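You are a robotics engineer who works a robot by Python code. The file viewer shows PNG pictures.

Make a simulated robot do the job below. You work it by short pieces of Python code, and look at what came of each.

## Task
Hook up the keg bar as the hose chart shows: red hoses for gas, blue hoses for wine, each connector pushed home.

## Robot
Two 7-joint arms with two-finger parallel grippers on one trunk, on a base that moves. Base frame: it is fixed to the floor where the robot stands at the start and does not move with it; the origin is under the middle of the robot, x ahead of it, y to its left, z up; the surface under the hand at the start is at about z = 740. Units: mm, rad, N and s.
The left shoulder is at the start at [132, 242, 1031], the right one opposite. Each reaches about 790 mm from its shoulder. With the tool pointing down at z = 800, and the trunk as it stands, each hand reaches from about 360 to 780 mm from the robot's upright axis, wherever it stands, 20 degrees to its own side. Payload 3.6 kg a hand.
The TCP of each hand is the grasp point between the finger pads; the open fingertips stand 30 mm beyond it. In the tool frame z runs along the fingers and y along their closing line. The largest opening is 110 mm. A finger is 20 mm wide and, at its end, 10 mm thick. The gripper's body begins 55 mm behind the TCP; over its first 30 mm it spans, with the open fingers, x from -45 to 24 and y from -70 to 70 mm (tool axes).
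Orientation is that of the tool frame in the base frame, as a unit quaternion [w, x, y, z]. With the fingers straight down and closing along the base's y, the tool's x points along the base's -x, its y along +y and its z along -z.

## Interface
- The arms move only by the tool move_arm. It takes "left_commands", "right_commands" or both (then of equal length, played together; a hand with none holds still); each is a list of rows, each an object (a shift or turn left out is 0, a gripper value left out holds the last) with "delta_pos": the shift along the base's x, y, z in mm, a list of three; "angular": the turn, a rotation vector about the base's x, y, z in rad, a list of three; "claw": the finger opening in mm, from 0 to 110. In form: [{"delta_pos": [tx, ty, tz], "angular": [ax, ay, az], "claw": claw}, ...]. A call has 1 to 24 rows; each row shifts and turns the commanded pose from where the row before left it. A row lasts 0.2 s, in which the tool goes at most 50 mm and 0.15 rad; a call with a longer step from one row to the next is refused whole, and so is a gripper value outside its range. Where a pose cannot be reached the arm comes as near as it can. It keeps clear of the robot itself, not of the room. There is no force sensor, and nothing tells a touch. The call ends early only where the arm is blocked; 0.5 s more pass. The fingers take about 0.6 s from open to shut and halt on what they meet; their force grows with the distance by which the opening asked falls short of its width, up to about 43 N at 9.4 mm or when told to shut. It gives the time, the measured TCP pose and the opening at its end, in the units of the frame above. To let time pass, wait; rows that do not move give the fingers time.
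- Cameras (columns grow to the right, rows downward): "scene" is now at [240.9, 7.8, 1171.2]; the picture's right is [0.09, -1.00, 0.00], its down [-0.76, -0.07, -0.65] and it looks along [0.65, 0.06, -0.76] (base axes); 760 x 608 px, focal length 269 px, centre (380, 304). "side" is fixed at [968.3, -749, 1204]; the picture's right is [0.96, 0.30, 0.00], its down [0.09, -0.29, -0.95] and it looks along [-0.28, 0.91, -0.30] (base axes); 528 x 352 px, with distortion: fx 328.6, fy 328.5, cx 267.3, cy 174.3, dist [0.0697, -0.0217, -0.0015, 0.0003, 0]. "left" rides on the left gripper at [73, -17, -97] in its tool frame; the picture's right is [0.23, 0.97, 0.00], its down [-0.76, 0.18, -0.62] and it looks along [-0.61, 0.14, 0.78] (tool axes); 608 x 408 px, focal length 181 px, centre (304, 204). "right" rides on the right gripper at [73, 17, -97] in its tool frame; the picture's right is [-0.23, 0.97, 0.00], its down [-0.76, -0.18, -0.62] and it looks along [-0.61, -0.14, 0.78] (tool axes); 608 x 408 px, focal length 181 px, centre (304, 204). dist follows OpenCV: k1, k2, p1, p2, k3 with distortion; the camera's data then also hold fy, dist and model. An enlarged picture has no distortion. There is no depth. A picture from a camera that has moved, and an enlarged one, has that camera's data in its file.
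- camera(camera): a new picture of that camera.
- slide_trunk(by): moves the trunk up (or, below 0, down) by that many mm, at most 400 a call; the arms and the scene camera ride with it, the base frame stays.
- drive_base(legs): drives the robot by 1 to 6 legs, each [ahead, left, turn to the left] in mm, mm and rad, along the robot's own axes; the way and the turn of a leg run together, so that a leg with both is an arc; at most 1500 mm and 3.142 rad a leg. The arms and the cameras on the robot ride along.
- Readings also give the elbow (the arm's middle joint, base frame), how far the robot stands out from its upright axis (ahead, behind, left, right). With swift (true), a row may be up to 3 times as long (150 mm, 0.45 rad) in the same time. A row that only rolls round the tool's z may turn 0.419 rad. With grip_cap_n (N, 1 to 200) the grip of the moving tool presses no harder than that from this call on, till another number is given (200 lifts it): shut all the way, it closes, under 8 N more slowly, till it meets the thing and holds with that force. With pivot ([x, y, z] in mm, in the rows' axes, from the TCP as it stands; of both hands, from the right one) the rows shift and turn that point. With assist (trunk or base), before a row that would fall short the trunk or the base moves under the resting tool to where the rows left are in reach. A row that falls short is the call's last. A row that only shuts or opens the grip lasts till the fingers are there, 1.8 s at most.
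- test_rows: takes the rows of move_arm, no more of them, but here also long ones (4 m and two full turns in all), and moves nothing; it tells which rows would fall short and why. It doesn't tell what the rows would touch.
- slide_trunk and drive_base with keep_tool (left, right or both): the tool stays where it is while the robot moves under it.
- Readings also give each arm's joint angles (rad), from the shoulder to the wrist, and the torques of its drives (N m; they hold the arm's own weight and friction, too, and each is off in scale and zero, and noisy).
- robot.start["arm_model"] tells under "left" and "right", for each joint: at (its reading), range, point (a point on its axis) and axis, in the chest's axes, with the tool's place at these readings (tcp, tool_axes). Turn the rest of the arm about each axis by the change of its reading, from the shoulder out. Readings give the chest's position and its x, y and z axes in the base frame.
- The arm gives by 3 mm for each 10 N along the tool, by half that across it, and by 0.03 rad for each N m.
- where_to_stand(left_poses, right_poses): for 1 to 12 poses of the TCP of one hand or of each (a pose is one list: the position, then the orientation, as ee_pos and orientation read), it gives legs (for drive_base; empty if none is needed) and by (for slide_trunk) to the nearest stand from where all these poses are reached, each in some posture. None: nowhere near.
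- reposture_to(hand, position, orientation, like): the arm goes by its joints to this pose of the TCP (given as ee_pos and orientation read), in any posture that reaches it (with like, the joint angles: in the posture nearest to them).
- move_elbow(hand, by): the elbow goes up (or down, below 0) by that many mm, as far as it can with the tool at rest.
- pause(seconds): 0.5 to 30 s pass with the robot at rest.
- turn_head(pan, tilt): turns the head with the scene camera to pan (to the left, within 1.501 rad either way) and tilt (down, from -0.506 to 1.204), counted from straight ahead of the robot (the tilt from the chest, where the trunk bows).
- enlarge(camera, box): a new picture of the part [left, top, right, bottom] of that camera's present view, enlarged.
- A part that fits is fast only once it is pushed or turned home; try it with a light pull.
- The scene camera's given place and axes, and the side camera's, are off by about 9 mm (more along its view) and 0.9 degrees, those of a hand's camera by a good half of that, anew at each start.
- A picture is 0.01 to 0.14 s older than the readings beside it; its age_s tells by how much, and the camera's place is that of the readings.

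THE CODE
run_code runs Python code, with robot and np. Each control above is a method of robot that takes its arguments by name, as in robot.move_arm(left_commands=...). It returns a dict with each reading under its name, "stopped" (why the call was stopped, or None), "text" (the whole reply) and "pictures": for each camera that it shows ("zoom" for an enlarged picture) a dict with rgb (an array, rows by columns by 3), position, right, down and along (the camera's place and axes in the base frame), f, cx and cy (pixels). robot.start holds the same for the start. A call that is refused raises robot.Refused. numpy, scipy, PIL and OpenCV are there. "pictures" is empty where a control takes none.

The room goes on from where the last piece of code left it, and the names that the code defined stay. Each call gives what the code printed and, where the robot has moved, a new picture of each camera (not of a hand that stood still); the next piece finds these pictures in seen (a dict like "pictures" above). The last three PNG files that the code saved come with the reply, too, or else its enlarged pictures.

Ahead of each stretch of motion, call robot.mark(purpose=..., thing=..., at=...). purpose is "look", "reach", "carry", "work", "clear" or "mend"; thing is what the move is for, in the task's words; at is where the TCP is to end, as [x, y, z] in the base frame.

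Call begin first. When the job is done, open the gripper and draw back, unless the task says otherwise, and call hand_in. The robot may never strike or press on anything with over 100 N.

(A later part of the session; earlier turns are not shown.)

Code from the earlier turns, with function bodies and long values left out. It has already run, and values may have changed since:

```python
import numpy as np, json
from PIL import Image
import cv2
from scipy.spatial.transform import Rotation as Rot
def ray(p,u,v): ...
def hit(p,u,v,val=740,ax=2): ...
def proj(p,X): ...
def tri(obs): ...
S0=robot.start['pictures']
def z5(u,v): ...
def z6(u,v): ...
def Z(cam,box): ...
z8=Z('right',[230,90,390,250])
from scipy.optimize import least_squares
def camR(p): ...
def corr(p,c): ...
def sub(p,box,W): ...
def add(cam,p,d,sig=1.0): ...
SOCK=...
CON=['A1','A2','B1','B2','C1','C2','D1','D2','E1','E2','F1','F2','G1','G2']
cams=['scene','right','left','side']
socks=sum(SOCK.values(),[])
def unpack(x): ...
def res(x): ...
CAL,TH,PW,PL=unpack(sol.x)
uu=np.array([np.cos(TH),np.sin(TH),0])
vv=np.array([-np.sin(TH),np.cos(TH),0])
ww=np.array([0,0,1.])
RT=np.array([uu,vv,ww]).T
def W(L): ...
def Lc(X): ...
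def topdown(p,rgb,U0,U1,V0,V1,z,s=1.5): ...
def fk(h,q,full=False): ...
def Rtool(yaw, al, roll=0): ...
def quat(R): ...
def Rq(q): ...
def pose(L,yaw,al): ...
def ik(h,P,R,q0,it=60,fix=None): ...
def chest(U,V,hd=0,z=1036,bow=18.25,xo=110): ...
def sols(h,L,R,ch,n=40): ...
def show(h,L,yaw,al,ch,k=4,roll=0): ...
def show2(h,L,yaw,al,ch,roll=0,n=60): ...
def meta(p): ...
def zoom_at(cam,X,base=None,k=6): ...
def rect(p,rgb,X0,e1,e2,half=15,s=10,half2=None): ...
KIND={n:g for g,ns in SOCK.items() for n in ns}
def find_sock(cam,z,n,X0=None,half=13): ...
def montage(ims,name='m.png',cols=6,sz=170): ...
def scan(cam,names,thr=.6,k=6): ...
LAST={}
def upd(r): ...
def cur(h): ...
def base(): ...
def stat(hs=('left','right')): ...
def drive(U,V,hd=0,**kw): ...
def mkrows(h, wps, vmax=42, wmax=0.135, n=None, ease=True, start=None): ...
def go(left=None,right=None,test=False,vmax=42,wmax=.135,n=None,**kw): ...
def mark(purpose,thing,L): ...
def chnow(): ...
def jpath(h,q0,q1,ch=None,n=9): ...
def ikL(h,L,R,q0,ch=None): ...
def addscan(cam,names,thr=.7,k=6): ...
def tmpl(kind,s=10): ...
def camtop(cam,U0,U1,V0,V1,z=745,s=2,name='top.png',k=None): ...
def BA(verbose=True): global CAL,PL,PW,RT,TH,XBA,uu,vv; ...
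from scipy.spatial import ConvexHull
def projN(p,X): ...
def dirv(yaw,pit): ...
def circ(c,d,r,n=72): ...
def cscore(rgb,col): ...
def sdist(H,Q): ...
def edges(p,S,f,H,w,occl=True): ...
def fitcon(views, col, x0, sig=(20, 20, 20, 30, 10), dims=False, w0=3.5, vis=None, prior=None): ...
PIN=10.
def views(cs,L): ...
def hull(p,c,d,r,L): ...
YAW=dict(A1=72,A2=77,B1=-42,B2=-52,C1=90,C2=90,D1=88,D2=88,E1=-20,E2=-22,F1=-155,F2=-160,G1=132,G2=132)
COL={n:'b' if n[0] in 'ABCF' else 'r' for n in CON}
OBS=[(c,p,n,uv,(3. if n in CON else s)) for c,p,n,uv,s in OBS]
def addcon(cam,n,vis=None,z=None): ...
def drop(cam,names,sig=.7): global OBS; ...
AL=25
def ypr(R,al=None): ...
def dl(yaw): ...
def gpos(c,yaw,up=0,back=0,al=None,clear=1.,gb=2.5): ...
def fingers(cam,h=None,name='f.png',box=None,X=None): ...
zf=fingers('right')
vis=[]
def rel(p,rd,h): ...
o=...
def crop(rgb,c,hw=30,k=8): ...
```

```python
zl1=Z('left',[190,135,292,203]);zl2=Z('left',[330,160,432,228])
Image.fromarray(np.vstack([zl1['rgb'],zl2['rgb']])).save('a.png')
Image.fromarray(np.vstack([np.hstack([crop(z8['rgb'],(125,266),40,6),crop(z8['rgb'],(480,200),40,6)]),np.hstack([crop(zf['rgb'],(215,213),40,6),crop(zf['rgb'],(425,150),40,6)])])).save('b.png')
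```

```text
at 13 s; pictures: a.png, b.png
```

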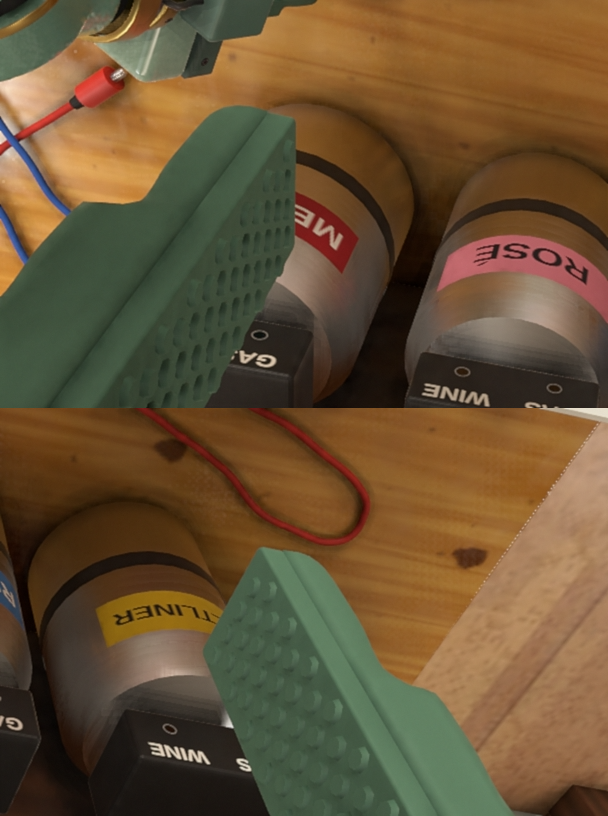

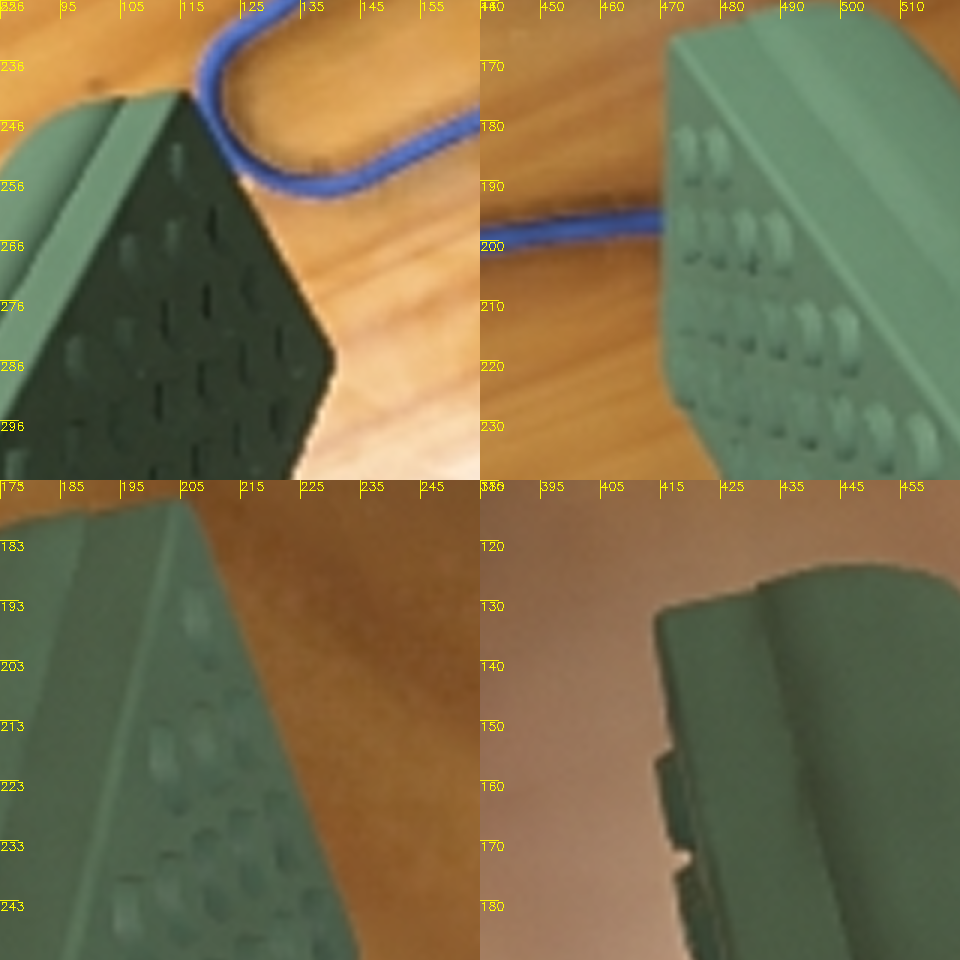

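```python
def _mount(s):
    al=np.array([-.606,-s*.1413,.7828]);al/=np.linalg.norm(al);rt=np.array([-s*.2272,.9739,0]);rt-=al*(rt@al);rt/=np.linalg.norm(rt)
    return np.array([73,s*17.,-97]),np.array([rt,np.cross(al,rt),al]).T
MNT=dict(right=_mount(1),left=_mount(-1))
def toolpose(h,p):
    t,M=MNT[h];R=camR(p)@M.T;return np.array(p['position'])-R@t,R
FOBS=[]
for h,z,w,lst in (('right',z8,110,[(-1,1,116.5,240.8),(-1,-1,141.2,286),(1,1,471.2,166),(1,-1,470.3,222)]),('right',zf,39.8,[(-1,1,206.2,175.7),(-1,-1,234,250.5),(1,1,414,132)]),
                  ('left',zl1,109.8,[(-1,1,296,118),(-1,-1,294,245)]),('left',zl2,109.8,[(1,1,259,139),(1,-1,203,243)])):
    for sy,sx,u_,v_ in lst: FOBS.append((h,z['f'],z['cx'],z['cy'],w,sy,sx,u_,v_))
FG=np.array([10,.5,30.])
def BA(verbose=True,hs=(.4,2.),ss=(.3,1.)):
    global CAL,TH,uu,vv,RT,PW,PL,FG,SS
    obs=[o for o in OBS];keys=[(o[0],)+tuple(np.round(o[1]['position'],1))+tuple(np.round(o[1]['along'],4)) for o in obs]
    st=list(dict.fromkeys(keys));si=np.array([st.index(k) for k in keys]);ci=np.array([cams.index(o[0]) for o in obs])
    free=sorted({o[2] for o in obs}-set(socks));names=socks+free;ni=np.array([names.index(o[2]) for o in obs])
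    P0=np.array([o[1]['position'] for o in obs],float);R0=np.array([camR(o[1]) for o in obs]);F=np.array([o[1]['f'] for o in obs])
    Cc=np.array([[o[1]['cx'],o[1]['cy']] for o in obs]);UV=np.array([o[3] for o in obs]);SG=np.array([o[4] for o in obs])
    ssig=np.array([dict(scene=[ss[0]]*3+[ss[1]]*3,side=[.01]*6).get(k[0],[hs[0]]*3+[hs[1]]*3) for k in st])
    gi=np.array([list(SOCK).index(KIND[n]) for n in socks]);ns=len(socks)
    x0=np.r_[np.concatenate([CAL[c]*[1,1,1,1e3,1e3,1e3] for c in cams]),TH*1e3,np.concatenate([PL[v[0]][[0,2]] for v in SOCK.values()]),[PL[n][1] for n in socks],np.concatenate([PW[n] for n in free]),np.zeros(6*len(st)),FG]
    csig=np.array([np.r_[4,4,8,9,9,9]*(1 if c in('scene','side') else .55) for c in cams]);isc=np.array([n in CON for n in free])
    FO=np.array([o[1:] for o in FOBS]);fc=np.array([cams.index(o[0]) for o in FOBS]);Ft=np.array([MNT[o[0]][0] for o in FOBS]);FM=np.array([MNT[o[0]][1] for o in FOBS])
    def un(x):
        C=x[:24].reshape(4,6);th=x[24]/1e3;G=x[25:33].reshape(4,2);V=x[33:33+ns];Fp=x[33+ns:33+ns+3*len(free)].reshape(-1,3);S=x[33+ns+3*len(free):-3].reshape(-1,6)
        L=np.c_[G[gi,0],V,G[gi,1]];P=np.vstack([L@Rot.from_euler('z',th).as_matrix().T,Fp]);return C,th,P,S,Fp
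    def f(x):
        C,th,P,S,Fp=un(x);c=C[ci]+S[si];g=x[-3:]
        X=np.einsum('nji,nj->ni',R0,P[ni]-P0)-c[:,:3];X=Rot.from_rotvec(-c[:,3:]/1e3).apply(X)
        r=(Cc+F[:,None]*X[:,:2]/X[:,2:]-UV)/SG[:,None]
        Q=np.c_[FO[:,5]*g[0],FO[:,4]*(FO[:,3]/2+g[1]),np.full(len(FO),g[2])]
        X=np.einsum('nji,nj->ni',FM,Q-Ft)-C[fc,:3];X=Rot.from_rotvec(-C[fc,3:]/1e3).apply(X)
        rf=(FO[:,1:3]+FO[:,:1]*X[:,:2]/X[:,2:]-FO[:,6:8])/(FO[:,:1]/600)
        return np.r_[r.ravel(),rf.ravel(),(C/csig).ravel(),(S/ssig).ravel(),(Fp[isc,2]-Fp[isc,2].mean())/.5,(g-[9.8,.5,29.7])/.4]
    s=least_squares(f,x0,loss='soft_l1',f_scale=1.5);C,TH,P,S,Fp=un(s.x);FG=s.x[-3:];SS=list(zip(st,S))
    CAL={c:C[i]*[1,1,1,1e-3,1e-3,1e-3] for i,c in enumerate(cams)}
    uu=np.array([np.cos(TH),np.sin(TH),0]);vv=np.array([-np.sin(TH),np.cos(TH),0]);RT=np.array([uu,vv,ww]).T
    PW.update({n:P[i] for i,n in enumerate(names)});PL={n:Lc(p) for n,p in PW.items()}
    if verbose:
        sd_=np.sqrt(np.diag(np.linalg.pinv(s.jac.T@s.jac)));no=2*len(obs)
        print('cost',round(s.cost,1),'rms',np.sqrt(np.mean(s.fun[:no]**2)).round(2),'finger rms',np.sqrt(np.mean(s.fun[no:no+2*len(FO)]**2)).round(2),FG,'th',round(np.degrees(TH),2),'states',len(st))
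        for i,c in enumerate(cams): print(c,C[i],'+-',sd_[6*i:6*i+6])
        for j,(g,v) in enumerate(SOCK.items()): print(g,PL[v[0]][[0,2]],'+-',sd_[25+2*j:27+2*j],np.array([PL[n][1] for n in v]))
        print('con z',Fp[isc,2].mean().round(1))
BA(hs=(.05,.1),ss=(.05,.1));BA()
for k,s_ in SS: print(k[0],s_)
```

```text
cost 84.1 rms 0.54 finger rms 0.9 [ 9.4  0.5 29.7] th 13.56 states 14
scene [-7.   0.4 -9.  -0.1  8.7 -2.3] +- [0.4 0.5 0.4 0.7 0.7 0.5]
right [-0.2 -1.9  0.  -3.1 -2.3  0.1] +- [0.2 0.3 0.5 0.8 1.  0.7]
left [-2.6  0.6 -6.   1.4 -0.8 -0.1] +- [0.2 0.3 0.5 0.5 1.  0.7]
side [-0.1  1.6 -3.2  1.5  3.9  0.8] +- [1.5 2.  1.4 2.1 1.3 2. ]
keg [715.9 959.3] +- [0.6 0.6] [-76.8 -28.9  72.7 120.4 222.2 270.1 371.8 419.8]
man [ 776.1 1035.9] +- [0.8 0.6] [ 81.8 141.5 201.3 261.2 331.1]
tap [ 776.5 1115.5] +- [0.9 0.6] [-52.9  96.6 246.3 396.2]
cyl [ 751.1 1031.9] +- [2.3 1.4] [540.6]
con z 747.8
cost 26.2 rms 0.28 finger rms 0.34 [ 9.5  0.9 29.6] th 13.6 states 14
scene [ -6.2  -0.8 -10.2  -1.    8.7  -2.3] +- [0.6 0.9 0.7 1.3 1.2 1.1]
right [ 0.2 -1.9 -1.9 -4.8 -4.7  0.3] +- [0.3 0.4 0.6 1.7 1.7 1.3]
left [-2.4  0.7 -6.7  1.5 -2.2 -1.1] +- [0.4 0.4 0.7 1.8 1.9 1.5]
side [-0.2  3.8 -5.2  3.9  3.6  1.9] +- [1.9 2.2 1.7 2.2 1.6 2. ]
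keg [716.4 959.9] +- [1.3 1.2] [-78.5 -30.5  71.3 119.1 221.  268.9 370.7 418.7]
man [ 776.  1036.9] +- [1.5 1.1] [ 80.2 140.  199.9 259.7 329.6]
tap [ 776.  1116.7] +- [1.5 1. ] [-54.3  95.1 244.7 394.3]
cyl [ 750.7 1033.1] +- [2.8 1.8] [538.7]
con z 748.4
scene [ 0.  -0.   0.1 -0.   0.5 -0. ]
scene [-0.  -0.  -0.1  0.3 -0.4  0. ]
right [-0.1  0.   0.1 -0.3 -1.6  0.5]
left [ 0.1 -0.   0.   0.4  0.7  1. ]
side [-0.  0. -0.  0.  0.  0.]
scene [ 0.  -0.  -0.   0.1  0.  -0. ]
right [ 0.1 -0.1 -0.   0.   1.4 -0.7]
left [ 0.   0.1  0.1 -1.6 -0.2  0. ]
scene [-0.1 -0.  -0.1 -0.1 -0.3  0.3]
right [ 0.   0.   0.1 -0.6 -0.5 -0.4]
scene [ 0.1  0.1  0.1 -0.2  0.3 -0.3]
right [ 0.2 -0.  -0.1  0.3  0.9  2. ]
left [ 0.1  0.1 -0.2  0.6 -0.1 -0.1]
right [-0.2  0.1  0.  -0.7 -0.4 -1.2]
at 13 s; pictures: none, as the robot has not moved
```

```python
def cur(h): return toolpose(h,robot.camera(camera=h)['pictures'][h])
ZC=748.3
def locate(h,c,yaw,col,vis=None,zfree=False,cam=None):
    cam=cam or h;z=zoom_at(cam,W(c),k=4 if cam in('left','right') else 6)
    return fitcon([(cam,z)],col,np.r_[c[0],c[1],c[2] if zfree else ZC,yaw,0],sig=(20,20,5 if zfree else .01,30,5 if zfree else .01),vis=vis)
def inhand(h,col,vis=None,x0=None):
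    # connector pose in the tool frame: centre and direction
    b=robot.camera(camera=h)['pictures'][h];P,R=toolpose(h,b);a=np.radians(AL)
    c,d=x0 or (np.array([-2.3,0,28.5]),np.array([-np.cos(a),0,np.sin(a)]))
    z=zoom_at(h,P+R@c,b,6);dL=Lc(R@d);yT=Lc(R[:,1]);PLc=Lc(P)
    pr=lambda x:np.array([(x[:3]-PLc)@yT/.25,Lc(dirv(*x[3:5]))@yT/.01])
    x=fitcon([(h,z)],col,np.r_[Lc(P+R@c),np.degrees(np.arctan2(dL[1],dL[0])),np.degrees(np.arcsin(dL[2]))],sig=(5,5,5,10,10),vis=vis,prior=pr,w0=2.5)
    c=R.T@(W(x[:3])-P);d=R.T@dirv(*x[3:5])
    print(h,'in hand',c.round(2).tolist(),'tilt',np.degrees(np.arctan2(d[2],-d[0])).round(1),'skew',np.degrees(np.arcsin(d[1])).round(1));return c,d
vis=[];x=locate('right',PL['A1'],71,'b',vis);print(x, locate('right',PL['A1'],71,'b',vis,zfree=True))
r=go(right=[(gpos(x,x[3]),Rtool(x[3],AL),30)],vmax=14);stat(['right']);print('target',gpos(x,x[3]))
def claw(**kw):
    cap=kw.pop('cap',None);k={} if cap is None else dict(grip_cap_n=cap)
    return upd(robot.move_arm(**{h+'_commands':[dict(claw=w)] for h,w in kw.items()},**k))
x2=locate('right',PL['A1'],71,'b',vis);print(x2);montage(vis,cols=3,sz=340)
```

```text
[587.4 -41.6 748.3  71.   -0. ] [588.  -40.2 747.   71.6   1. ]
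right tcp [583.8 -56.1 773.3] yaw/pitch/roll [71.   0.  -0.1] w 30.3 elbow [ 448.3 -390.  1018.9] q [1.25, 0.57, -1.61, 1.78, 1.37, -1.08, 0.32]
base [121.1  -4.5  -0.1] chest [ 186.5   -2.2 1155.5] t 14.3 stopped None
target [582.8 -54.7 772.7]
[589.1 -40.5 748.3  71.5   0. ]
at 14 s; pictures: scene, right, side, m.png
```

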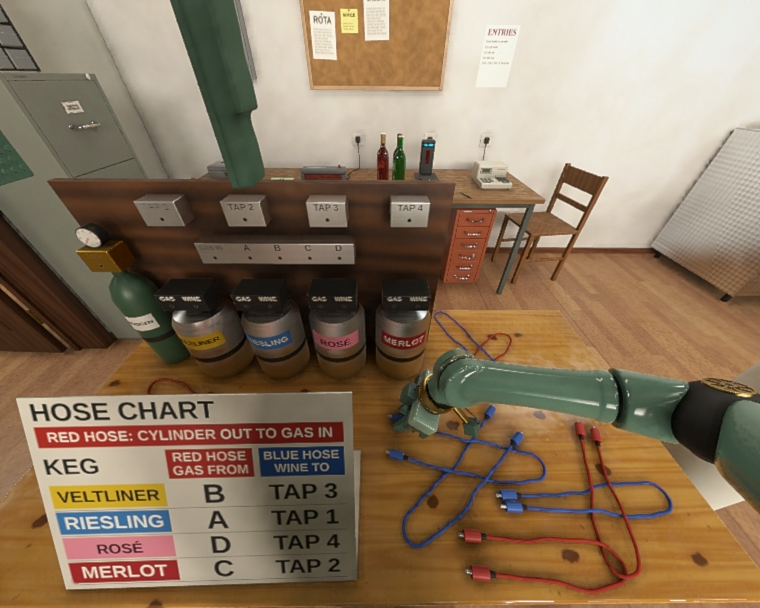

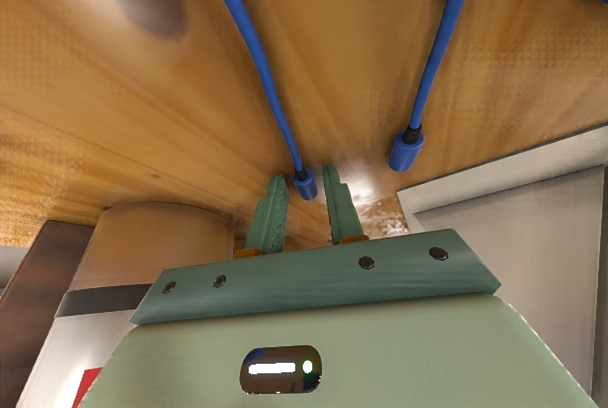

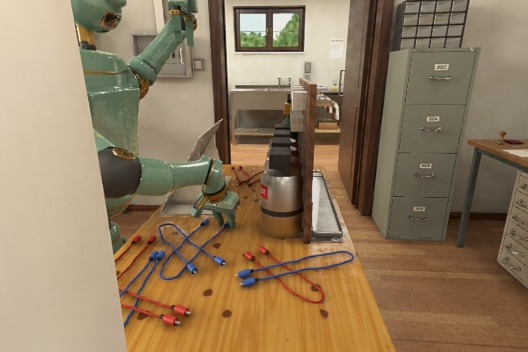

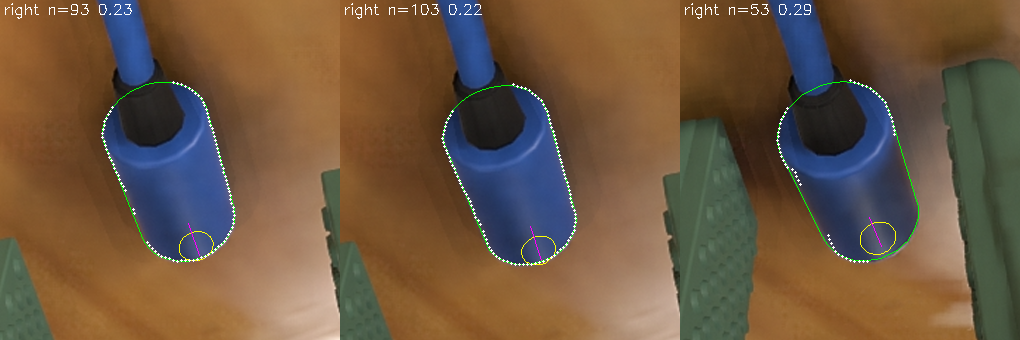

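```python
r=claw(right=0);stat(['right'])
vis=[];IH=inhand('right','b',vis)
P,R=cur('right');z=zoom_at('right',P+R@IH[0],k=6);Image.fromarray(z['rgb']).save('a.png')
z2=zoom_at('side',P+R@IH[0],k=6);Image.fromarray(z2['rgb']).save('b.png')
montage(vis,cols=3,sz=340)
```

```text
right tcp [583.7 -56.2 773.4] yaw/pitch/roll [71.  0. -0.] w 14.3 elbow [ 448.3 -390.  1018.9] q [1.25, 0.57, -1.61, 1.78, 1.37, -1.08, 0.32]
base [121.1  -4.5  -0.1] chest [ 186.6   -2.2 1155.4] t 15.1 stopped None
right in hand [-4.42, 0.03, 28.95] tilt 24.2 skew 1.5
at 15 s; pictures: scene, right, side, a.png, b.png, m.png
```

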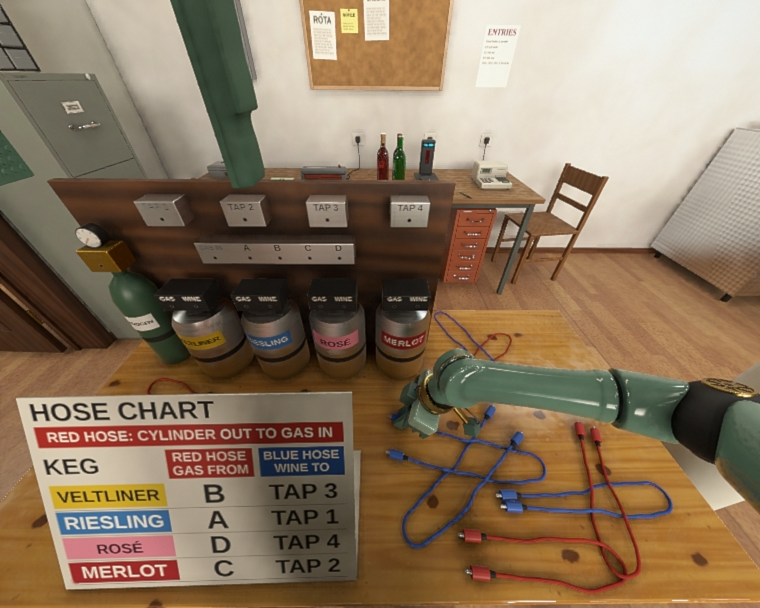

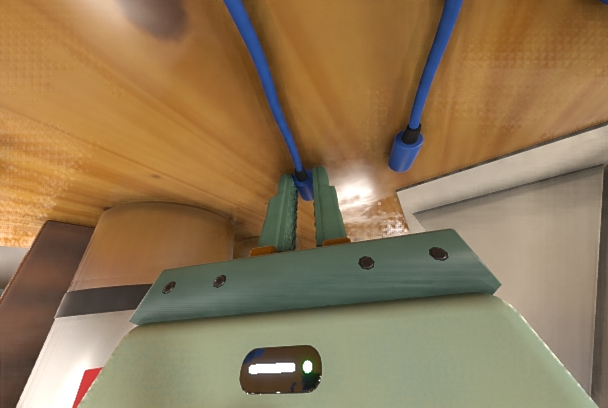

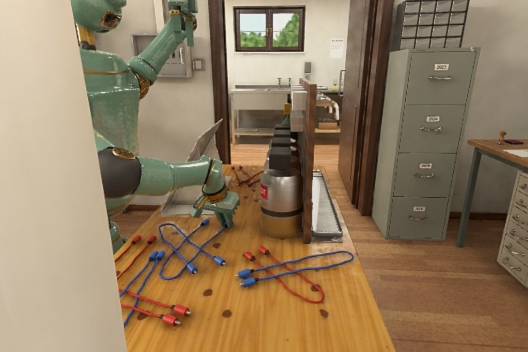

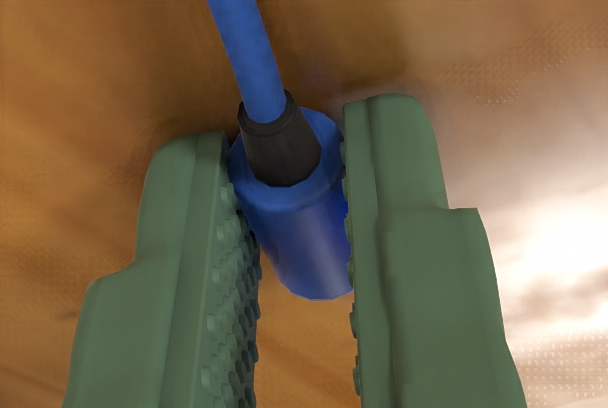

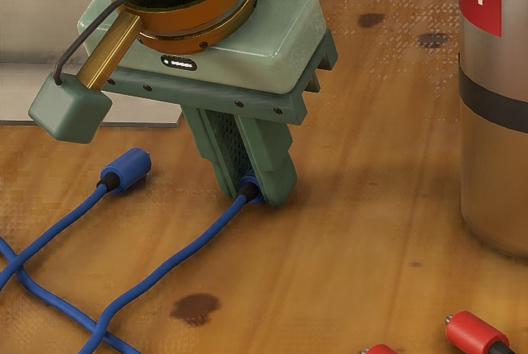

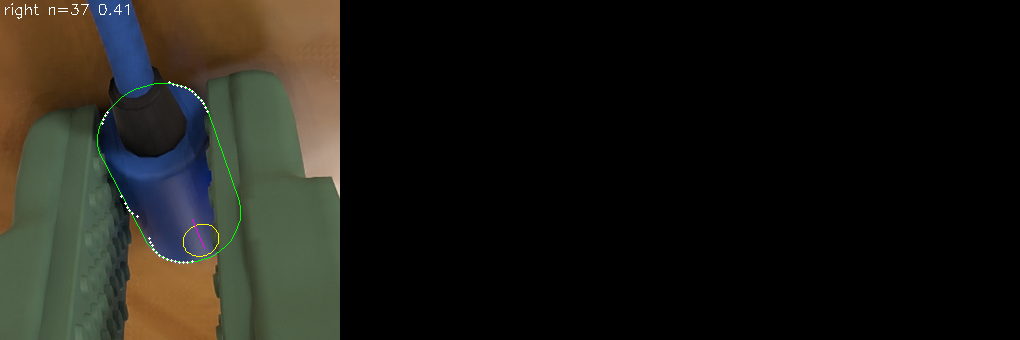

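```python
HELD={}
def setheld(h,c,d,col):
    c=np.array(c,float);d=np.array(d,float);d[1]=0;d/=np.linalg.norm(d);HELD[h]=dict(c=c,d=d,col=col)
setheld('right',*IH,'b')
def plugpose(h,sock,gap,off=(0,0),roll=0):
    # TCP pose with the pin's tip 'gap' mm before the socket's face
    H=HELD[h];al=np.degrees(np.arctan2(H['d'][2],-H['d'][0]));R=Rtool(0,al,roll)
    tip=H['c']+H['d']*(13+PIN);S=PL[sock] if isinstance(sock,str) else np.array(sock)
    return S+[-gap,off[0],off[1]]-Lc(R@tip),R
def tipnow(h):
    P,R=cur(h);H=HELD[h];return Lc(P+R@(H['c']+H['d']*(13+PIN)))
L,R=plugpose('right','RosW',20);print(L)
wp=[([592,-52,845],Rtool(64,AL)),([625,5,945],Rtool(30,AL)),(L,R)]
t=go(right=wp,test=True)
if 'every row' in t['text']:
    mark('carry','blue hose connector to Rosé WINE',L);r=go(right=wp);stat(['right']);print(tipnow('right')-PL['RosW'])
    vis=[];IH=inhand('right','b',vis,(HELD['right']['c'],HELD['right']['d']))
    P,R=cur('right');X=P+R@(IH[0]+IH[1]*23)
    za=zoom_at('right',X);zb=zoom_at('side',X);zc=zoom_at('scene',X)
    Image.fromarray(za['rgb']).save('a.png');Image.fromarray(zb['rgb']).save('b.png');Image.fromarray(zc['rgb']).save('c.png')
```

```text
[657.5  71.2 984.5]
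11 rows: every row is in reach
right tcp [657.3  73.2 983.1] yaw/pitch/roll [ 0.1 -0.7 -0.3] w 14.3 elbow [ 515.2 -208.1 1168.2] q [1.8, -0.02, -1.62, 1.44, 1.77, -1.79, 2.04]
base [121.1  -4.5  -0.1] chest [ 186.6   -2.  1155.4] t 17.6 stopped None
[-20.2   1.9  -1.4]
right in hand [-4.61, -0.04, 29.1] tilt 23.8 skew 1.1
at 18 s; pictures: scene, right, side, a.png, b.png, c.png
```

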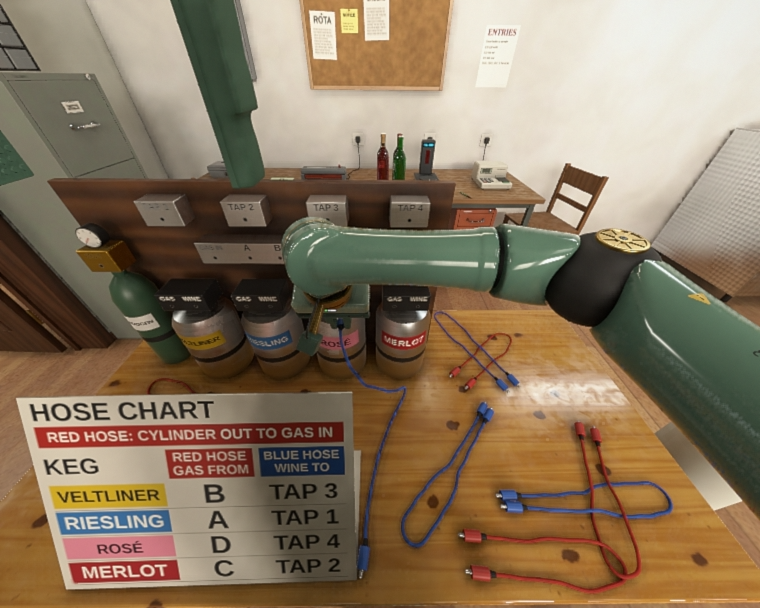

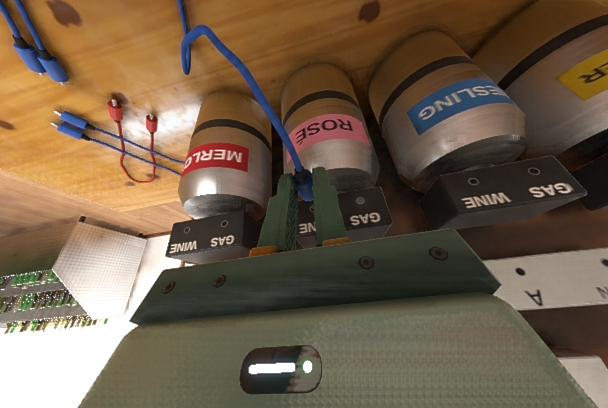

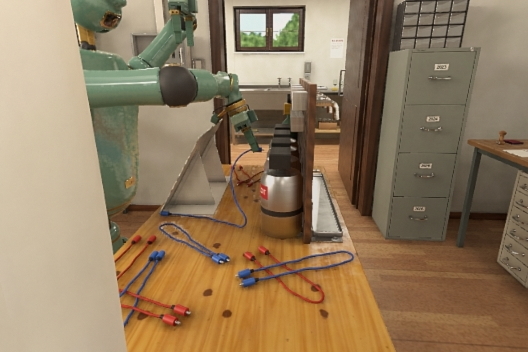

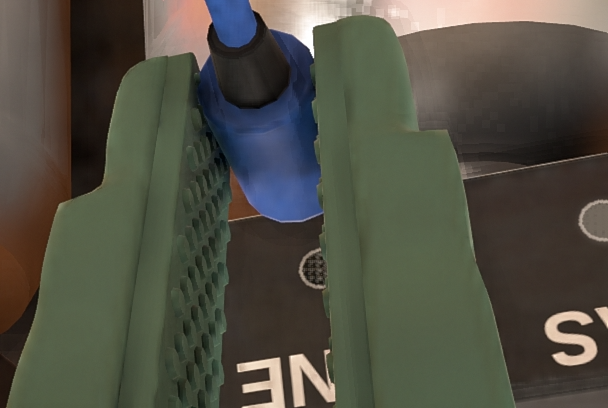

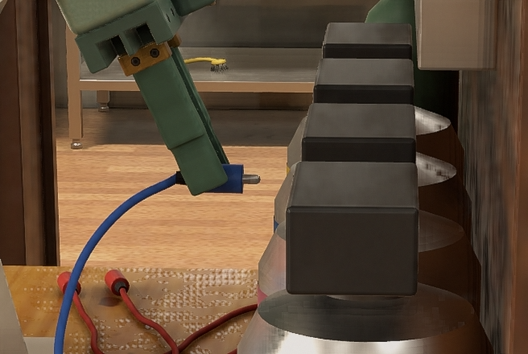

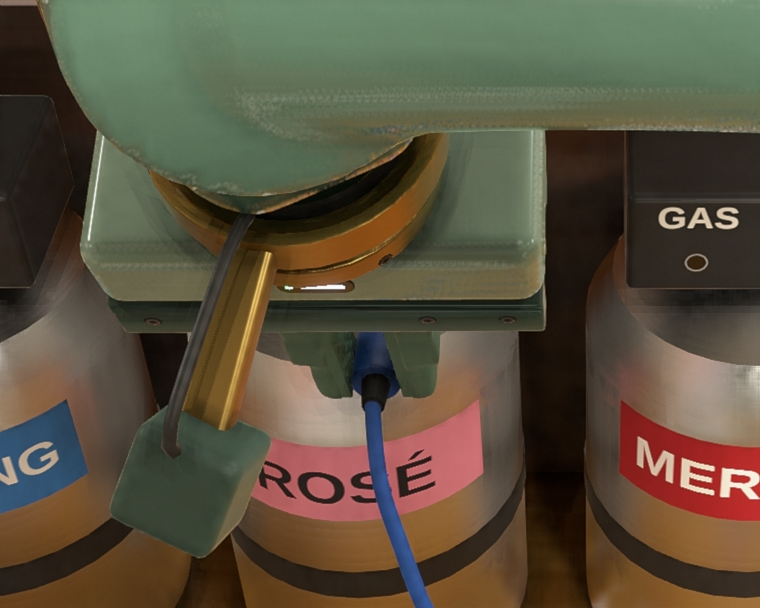

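```python
def green(im):
    f=im.astype('f4');return (f[...,1]>f[...,0]*1.12)&(f[...,1]>f[...,2]*1.05)
def colored(im):
    f=im.astype('f4');t=f.sum(2)+40;return ((f[...,2]-(f[...,0]+f[...,1])/2)/t>.1)|((f[...,0]-f[...,1]-.8*np.abs(f[...,1]-f[...,2]))/t>.2)
def find_sock(cam,z,n,X0=None,half=13):
    p=corr(z,CAL[cam]);X0=PW[n] if X0 is None else X0
    im=rect(p,z['rgb'],X0,-vv,-ww,half);g=im.astype('f4').mean(2)
    ok=1-cv2.dilate((green(im)|colored(im)).astype('u1'),np.ones((5,5))).astype('f4');T=tmpl(KIND[n])
    gg=np.arange(-60,61)/10;D=(np.hypot(*np.meshgrid(gg,gg))<5.6).astype('f4');cc=lambda a,b:cv2.matchTemplate(a,b,cv2.TM_CCORR).astype('f8')
    g=(g-g.mean())/100
    N=cc(ok,D)+1e-3;sg=cc(g*ok,D);st=cc(ok,T*D);m=(cc(g*ok,T*D)-sg*st/N)/np.sqrt(np.maximum(cc(g*g*ok,D)-sg*sg/N,1e-2)*np.maximum(cc(ok,T*T*D)-st*st/N,1e-2))
    m[N<.35*D.sum()]=0;_,sc_,_,(i,j)=cv2.minMaxLoc(m)
    a,b=(i+60)/10-half,(j+60)/10-half;X=X0-vv*a-ww*b
    vis=im.copy();cv2.circle(vis,(i+60,j+60),47,(0,255,0),1);cv2.putText(vis,f'{n} {sc_:.2f}',(3,14),0,.5,(255,0,255),1)
    return proj(p,X),X,sc_,vis
v=addscan('right',['RosW','RosG','MerW','MerG','RieW','RieG','A'],thr=.75)
vis=[];P,R=cur('right');c=Lc(P+R@IH[0]);print('hand',c,np.degrees(np.arcsin((R@IH[1])[2])))
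xs=fitcon([('side',zb)],'b',np.r_[c,0,0],sig=(20,.01,20,.01,10),vis=vis);print('side',xs)
BA()
montage(v+vis,cols=4,sz=255)
```

```text
right RosW 0.63 [ 0.   0.9 -0.4]
right RosG 0.52 [ 0.   0.5 -0.3]
right MerW 0.87 [ 0.   1.8 -0.5]
right MerG 0.88 [ 0.   1.5 -0.4]
right RieW 0.87 [-0.  -0.3 -0.2]
right RieG 0.87 [-0.  -0.6 -0.1]
right A 0.98 [-0.  -0.4 -1. ]
hand [673.4  73.1 958.4] 0.5291778061161378
side [671.3  73.1 958.6   0.   -1.6]
cost 27.7 rms 0.28 finger rms 0.35 [ 9.5  0.9 29.6] th 13.59 states 15
scene [-6.4 -1.  -9.9 -1.4  8.9 -2.3] +- [0.5 0.8 0.6 1.2 1.1 1. ]
right [ 0.2 -2.  -1.9 -5.5 -4.8  0.4] +- [0.3 0.4 0.6 1.7 1.5 1.1]
left [-2.5  0.6 -6.7  1.2 -1.9 -1.1] +- [0.3 0.4 0.6 1.8 1.8 1.5]
side [-0.2  4.1 -5.1  4.2  3.8  1.9] +- [1.7 2.2 1.7 2.2 1.5 2. ]
keg [717.8 958.9] +- [0.6 0.7] [-78.5 -30.4  71.6 119.6 221.7 269.8 371.8 419.9]
man [ 778.  1035.9] +- [0.8 0.7] [ 80.7 140.6 200.8 260.8 330.8]
tap [ 777.6 1116.1] +- [1.  0.7] [-54.3  95.6 245.5 395.5]
cyl [ 752.5 1032.1] +- [2.5 1.6] [540.5]
con z 748.3
at 18 s; pictures: m.png
```

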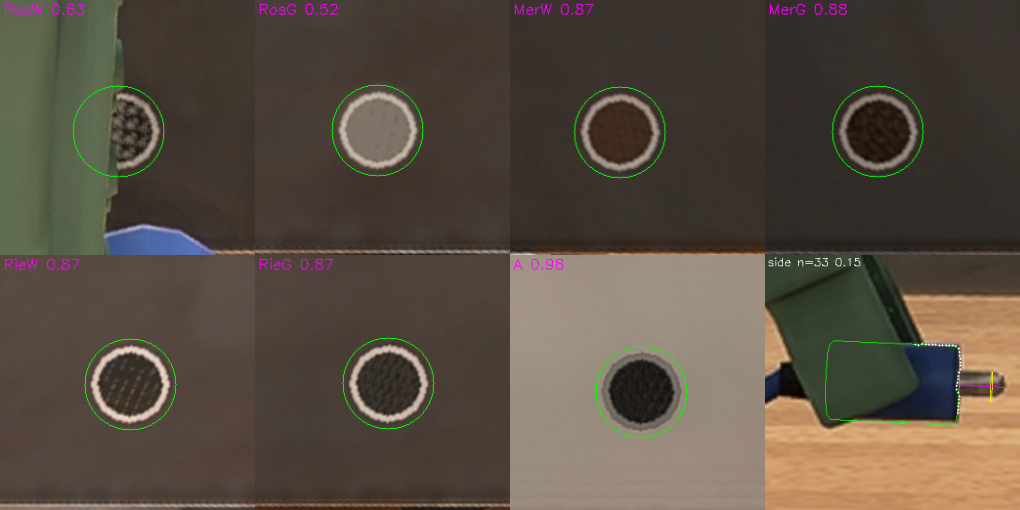

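```python
setheld('right',[-4.0,0,28.7],[-np.cos(np.radians(24.5)),0,np.sin(np.radians(24.5))],'b')
def tq(h): return np.array(LAST[h+'_joint torques'])
def force(h,dt):
    c,Rc=chnow();P,R,pts,axs=fk(h,LAST[h+'_joint angles'],True);P=P+R@[0,0,28]
    J=np.cross(axs,P-pts)/1000;F=np.linalg.lstsq(J,dt,rcond=None)[0];return Lc(Rc@F)
L,R=plugpose('right','RosW',3)
mark('work','blue hose connector into Rosé WINE',plugpose('right','RosW',-10)[0])
r=go(right=[(L,R)],vmax=10);stat(['right']);print(tipnow('right')-PL['RosW']);T0=tq('right')
zb=zoom_at('side',W(tipnow('right')));Image.fromarray(zb['rgb']).save('b.png')
za=zoom_at('right',W(tipnow('right')));Image.fromarray(za['rgb']).save('a.png')
o,v=scan('right',['RosG','MerG','RieW'])
```

```text
right tcp [675.8  69.7 983.6] yaw/pitch/roll [ 0.1 -0.6  0.3] w 14.3 elbow [ 516.1 -206.7 1162.6] q [1.79, -0.02, -1.6, 1.37, 1.74, -1.77, 1.96]
base [121.1  -4.5  -0.1] chest [ 186.6   -2.1 1155.4] t 18.7 stopped None
[-3.5 -1.7  0.1]
right RosG 0.54 [-0.  -0.5  0.8]
right MerG 0.9 [-0.  -0.8  0.5]
right RieW 0.89 [ 0.  -0.4  1. ]
at 19 s; pictures: scene, right, side, b.png, a.png
```

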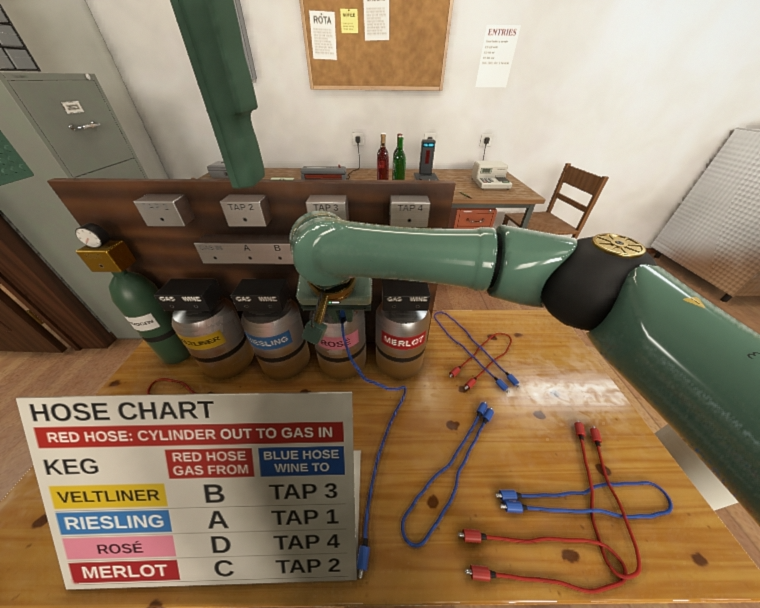

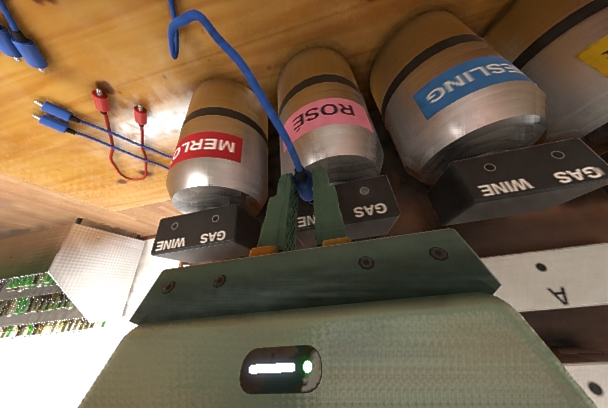

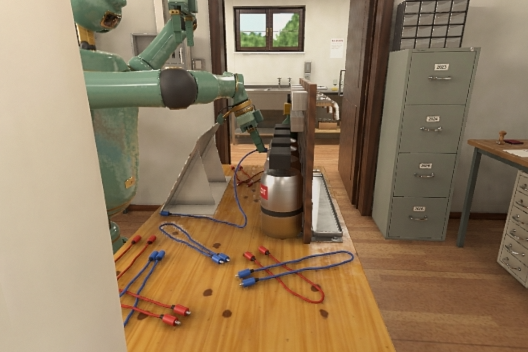

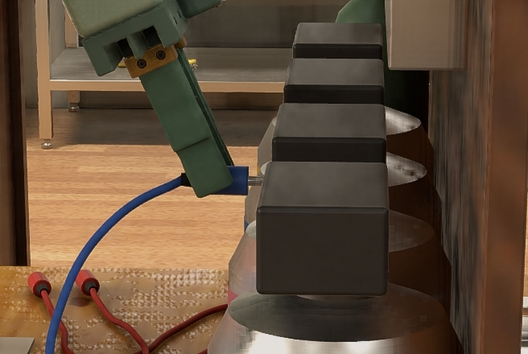

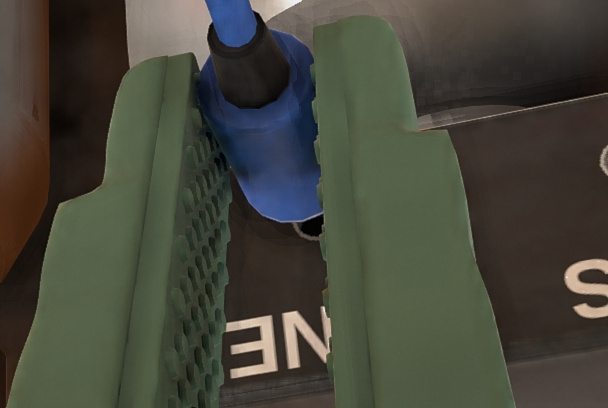

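```python
def tm(v,s=10,bl=1.8):
    g=np.arange(-6*s,6*s+1)/s;r=np.hypot(*np.meshgrid(g,g));return cv2.GaussianBlur(np.where(r<3.3,v[0],np.where(r<4.05,v[1],v[2])).astype('f4'),(0,0),bl)
TM=dict(keg=[tm((a,.8,.2)) for a in(.05,.25,.55)],man=[tm((a,b,.9)) for a in(.1,.5) for b in(.55,.9,1.2)],cyl=[tm((a,.9,.35)) for a in(.1,.4)]);TM['tap']=TM['man']
def find_sock(cam,z,n,X0=None,half=13):
    p=corr(z,CAL[cam]);X0=PW[n] if X0 is None else X0
    im=rect(p,z['rgb'],X0,-vv,-ww,half);g=im.astype('f4').mean(2)
    bad=green(im)|(colored(im) if KIND[n]!='cyl' else False)
    ok=1-cv2.dilate(cv2.morphologyEx(bad.astype('u1'),cv2.MORPH_OPEN,np.ones((5,5))),np.ones((7,7))).astype('f4')
    gg=np.arange(-60,61)/10;D=(np.hypot(*np.meshgrid(gg,gg))<5.6).astype('f4');cc=lambda a,b:cv2.matchTemplate(a,b,cv2.TM_CCORR).astype('f8')
    g=(g-g.mean())/100;N=cc(ok,D)+1e-3;sg=cc(g*ok,D);vg=np.maximum(cc(g*g*ok,D)-sg*sg/N,1e-2);ms=[]
    for T in TM[KIND[n]]:
        st=cc(ok,T*D);ms.append((cc(g*ok,T*D)-sg*st/N)/np.sqrt(vg*np.maximum(cc(ok,T*T*D)-st*st/N,1e-2)))
    m=np.max(ms,0);m[N<.35*D.sum()]=0;_,sc_,_,(i,j)=cv2.minMaxLoc(m)
    a,b=(i+60)/10-half,(j+60)/10-half;X=X0-vv*a-ww*b
    vis=im.copy();cv2.circle(vis,(i+60,j+60),47,(0,255,0),1);cv2.putText(vis,f'{n} {sc_:.2f}',(3,14),0,.5,(255,0,255),1)
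    return proj(p,X),X,sc_,vis
def offs(h,names,thr=.75,vis=None):
    # where the sockets appear from this hand now, against the model
    b=robot.camera(camera=h)['pictures'][h];o=[];txt=[]
    for n in names:
        uv,X,s_,v=find_sock(h,zoom_at(h,PW[n],b),n,half=10);txt.append(f'{n} {s_:.2f} {Lc(X-PW[n])[1:]}')
        if vis is not None: vis.append(v)
        if s_>thr:o.append(Lc(X-PW[n]))
    print('; '.join(txt));return np.mean(o,0) if o else np.zeros(3)
def err(h,sock,near):
    e=tipnow(h)-PL[sock]-offs(h,near);print(h,sock,'tip - socket',e);return e
def nudge(h,d,n=1,**kw):
    return upd(robot.move_arm(**{h+'_commands':[dict(delta_pos=(W(d)/n).tolist())]*n},**kw))
e=err('right','RosW',['RosG','MerG'])
r=nudge('right',[2.5,-e[1],-e[2]]);e=err('right','RosW',['RosG','MerG']);print(force('right',tq('right')-T0))
```

```text
RosG 0.92 [-0.5  0.8]; MerG 0.92 [-0.8  0.5]
right RosW tip - socket [-3.5 -1.1 -0.5]
RosG 0.91 [-0.2  0.8]; MerG 0.93 [-0.9  0.7]
right RosW tip - socket [-1.3  0.3  0. ]
[ 0.5  0.9 -1. ]
at 19 s; pictures: scene, side, 268_zoom.png, 272_zoom.png, 273_zoom.png
```

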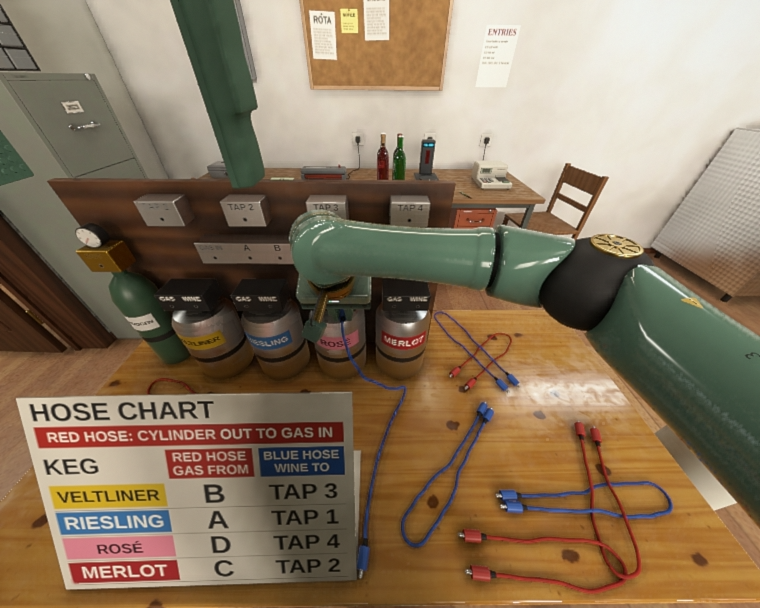

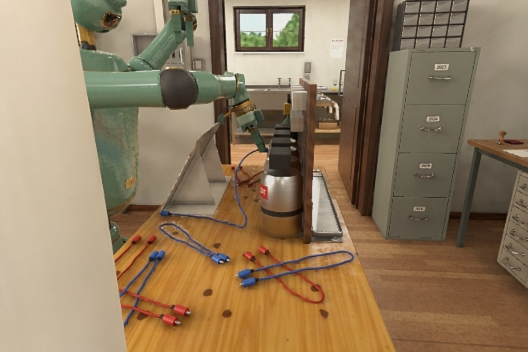

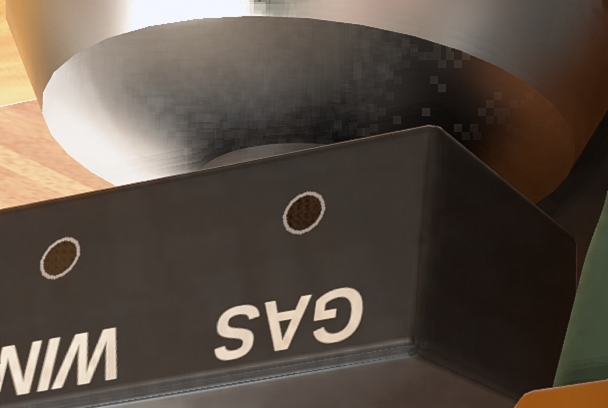

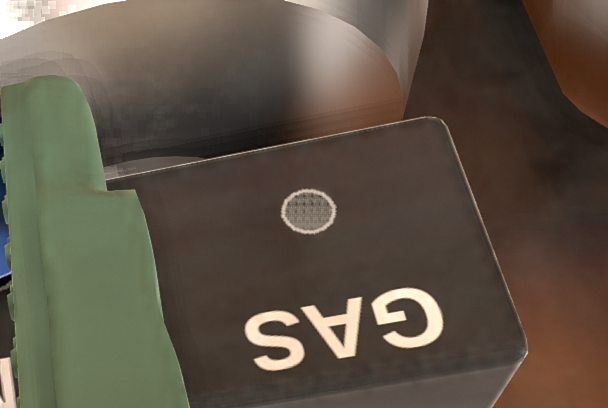

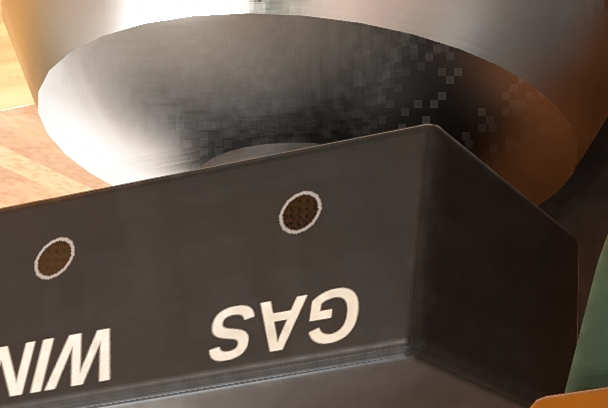

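```python
T0=tq('right')
r=nudge('right',[8,-.2,0],3);print(tipnow('right')-PL['RosW'],force('right',tq('right')-T0),r['stopped'])
F=force('right',tq('right')-T0)
if np.linalg.norm(F)<15:
    r=nudge('right',[5.5,0,0],2);print(tipnow('right')-PL['RosW'],force('right',tq('right')-T0),r['stopped'])
stat(['right'])
vis=[];IH=inhand('right','b',vis,(HELD['right']['c'],HELD['right']['d']))
zb=zoom_at('side',PW['RosW']);Image.fromarray(zb['rgb']).save('b.png')
za=zoom_at('right',PW['RosW']);Image.fromarray(za['rgb']).save('a.png')
```

```text
[3.3 0.1 0.9] [ 8.2  3.6 -1.4] None
[10.   0.3  0.8] [ 8.2  2.9 -0.2] None
right tcp [689.5  71.8 984.6] yaw/pitch/roll [ 0.1 -1.2  0.2] w 14.3 elbow [ 512.2 -203.2 1160.9] q [1.78, -0.04, -1.59, 1.28, 1.74, -1.76, 1.89]
base [121.1  -4.5  -0.1] chest [ 184.1   -2.5 1155.3] t 21.0 stopped None
right in hand [-7.02, -0.55, 33.06] tilt 19.4 skew 1.1
at 21 s; pictures: scene, right, side, b.png, a.png
```

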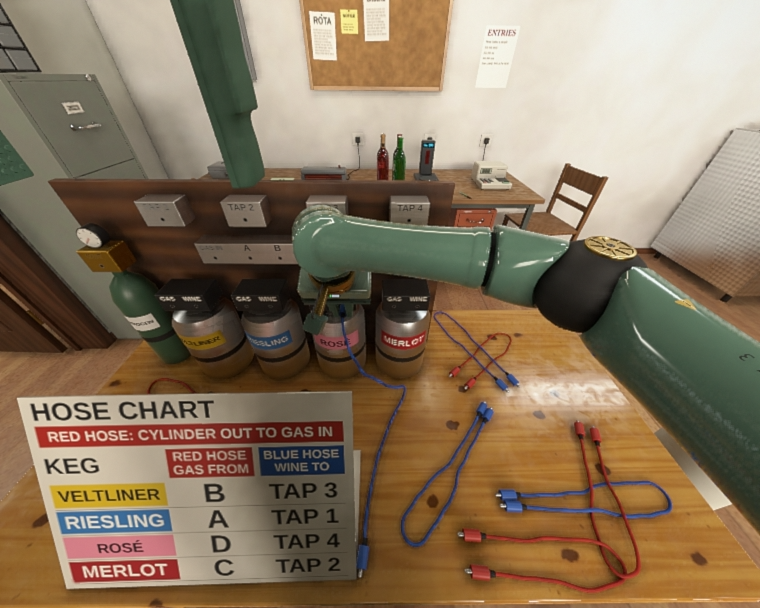

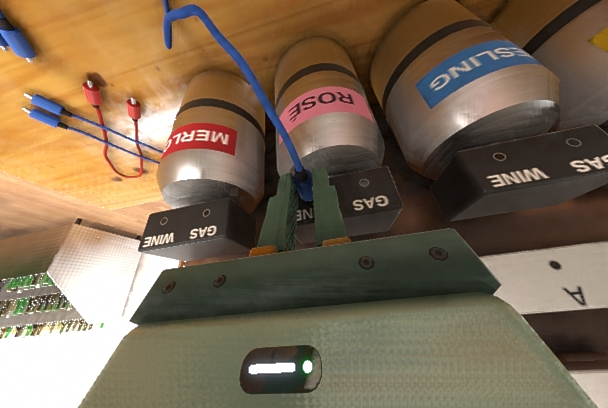

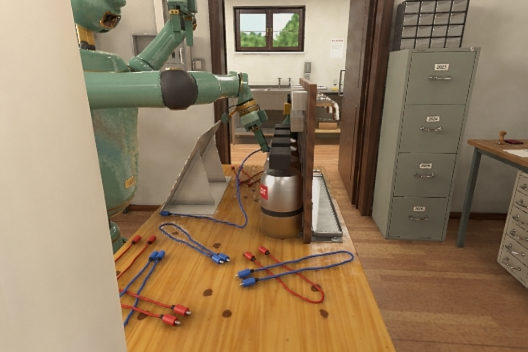

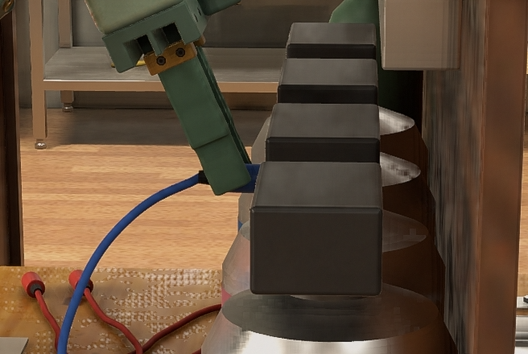

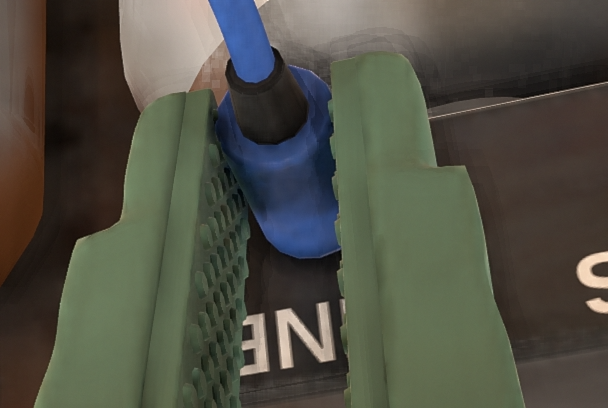

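```python
r=nudge('right',[3,0,0],1);print('push',tipnow('right')-PL['RosW'],force('right',tq('right')-T0),r['stopped'])
r=nudge('right',[-8.5,0,0],2);print('pull',tipnow('right')-PL['RosW'],force('right',tq('right')-T0),r['stopped'])
stat(['right'])
zb=zoom_at('side',PW['RosW']);Image.fromarray(zb['rgb']).save('b.png')
za=zoom_at('right',PW['RosW']);Image.fromarray(za['rgb']).save('a.png')
```

```text
push [10.2  0.6  0.6] [11.9  3.8  0.8] None
pull [10.1  0.   1.3] [-4.9  1.6  1.5] None
right tcp [689.3  71.6 984.6] yaw/pitch/roll [-0.1 -0.3  0.1] w 14.3 elbow [ 513.  -202.8 1160.3] q [1.78, -0.04, -1.6, 1.31, 1.73, -1.76, 1.92]
base [121.5  -4.5  -0. ] chest [ 187.8   -2.8 1154.4] t 22.2 stopped None
at 22 s; pictures: scene, side, b.png, a.png
```

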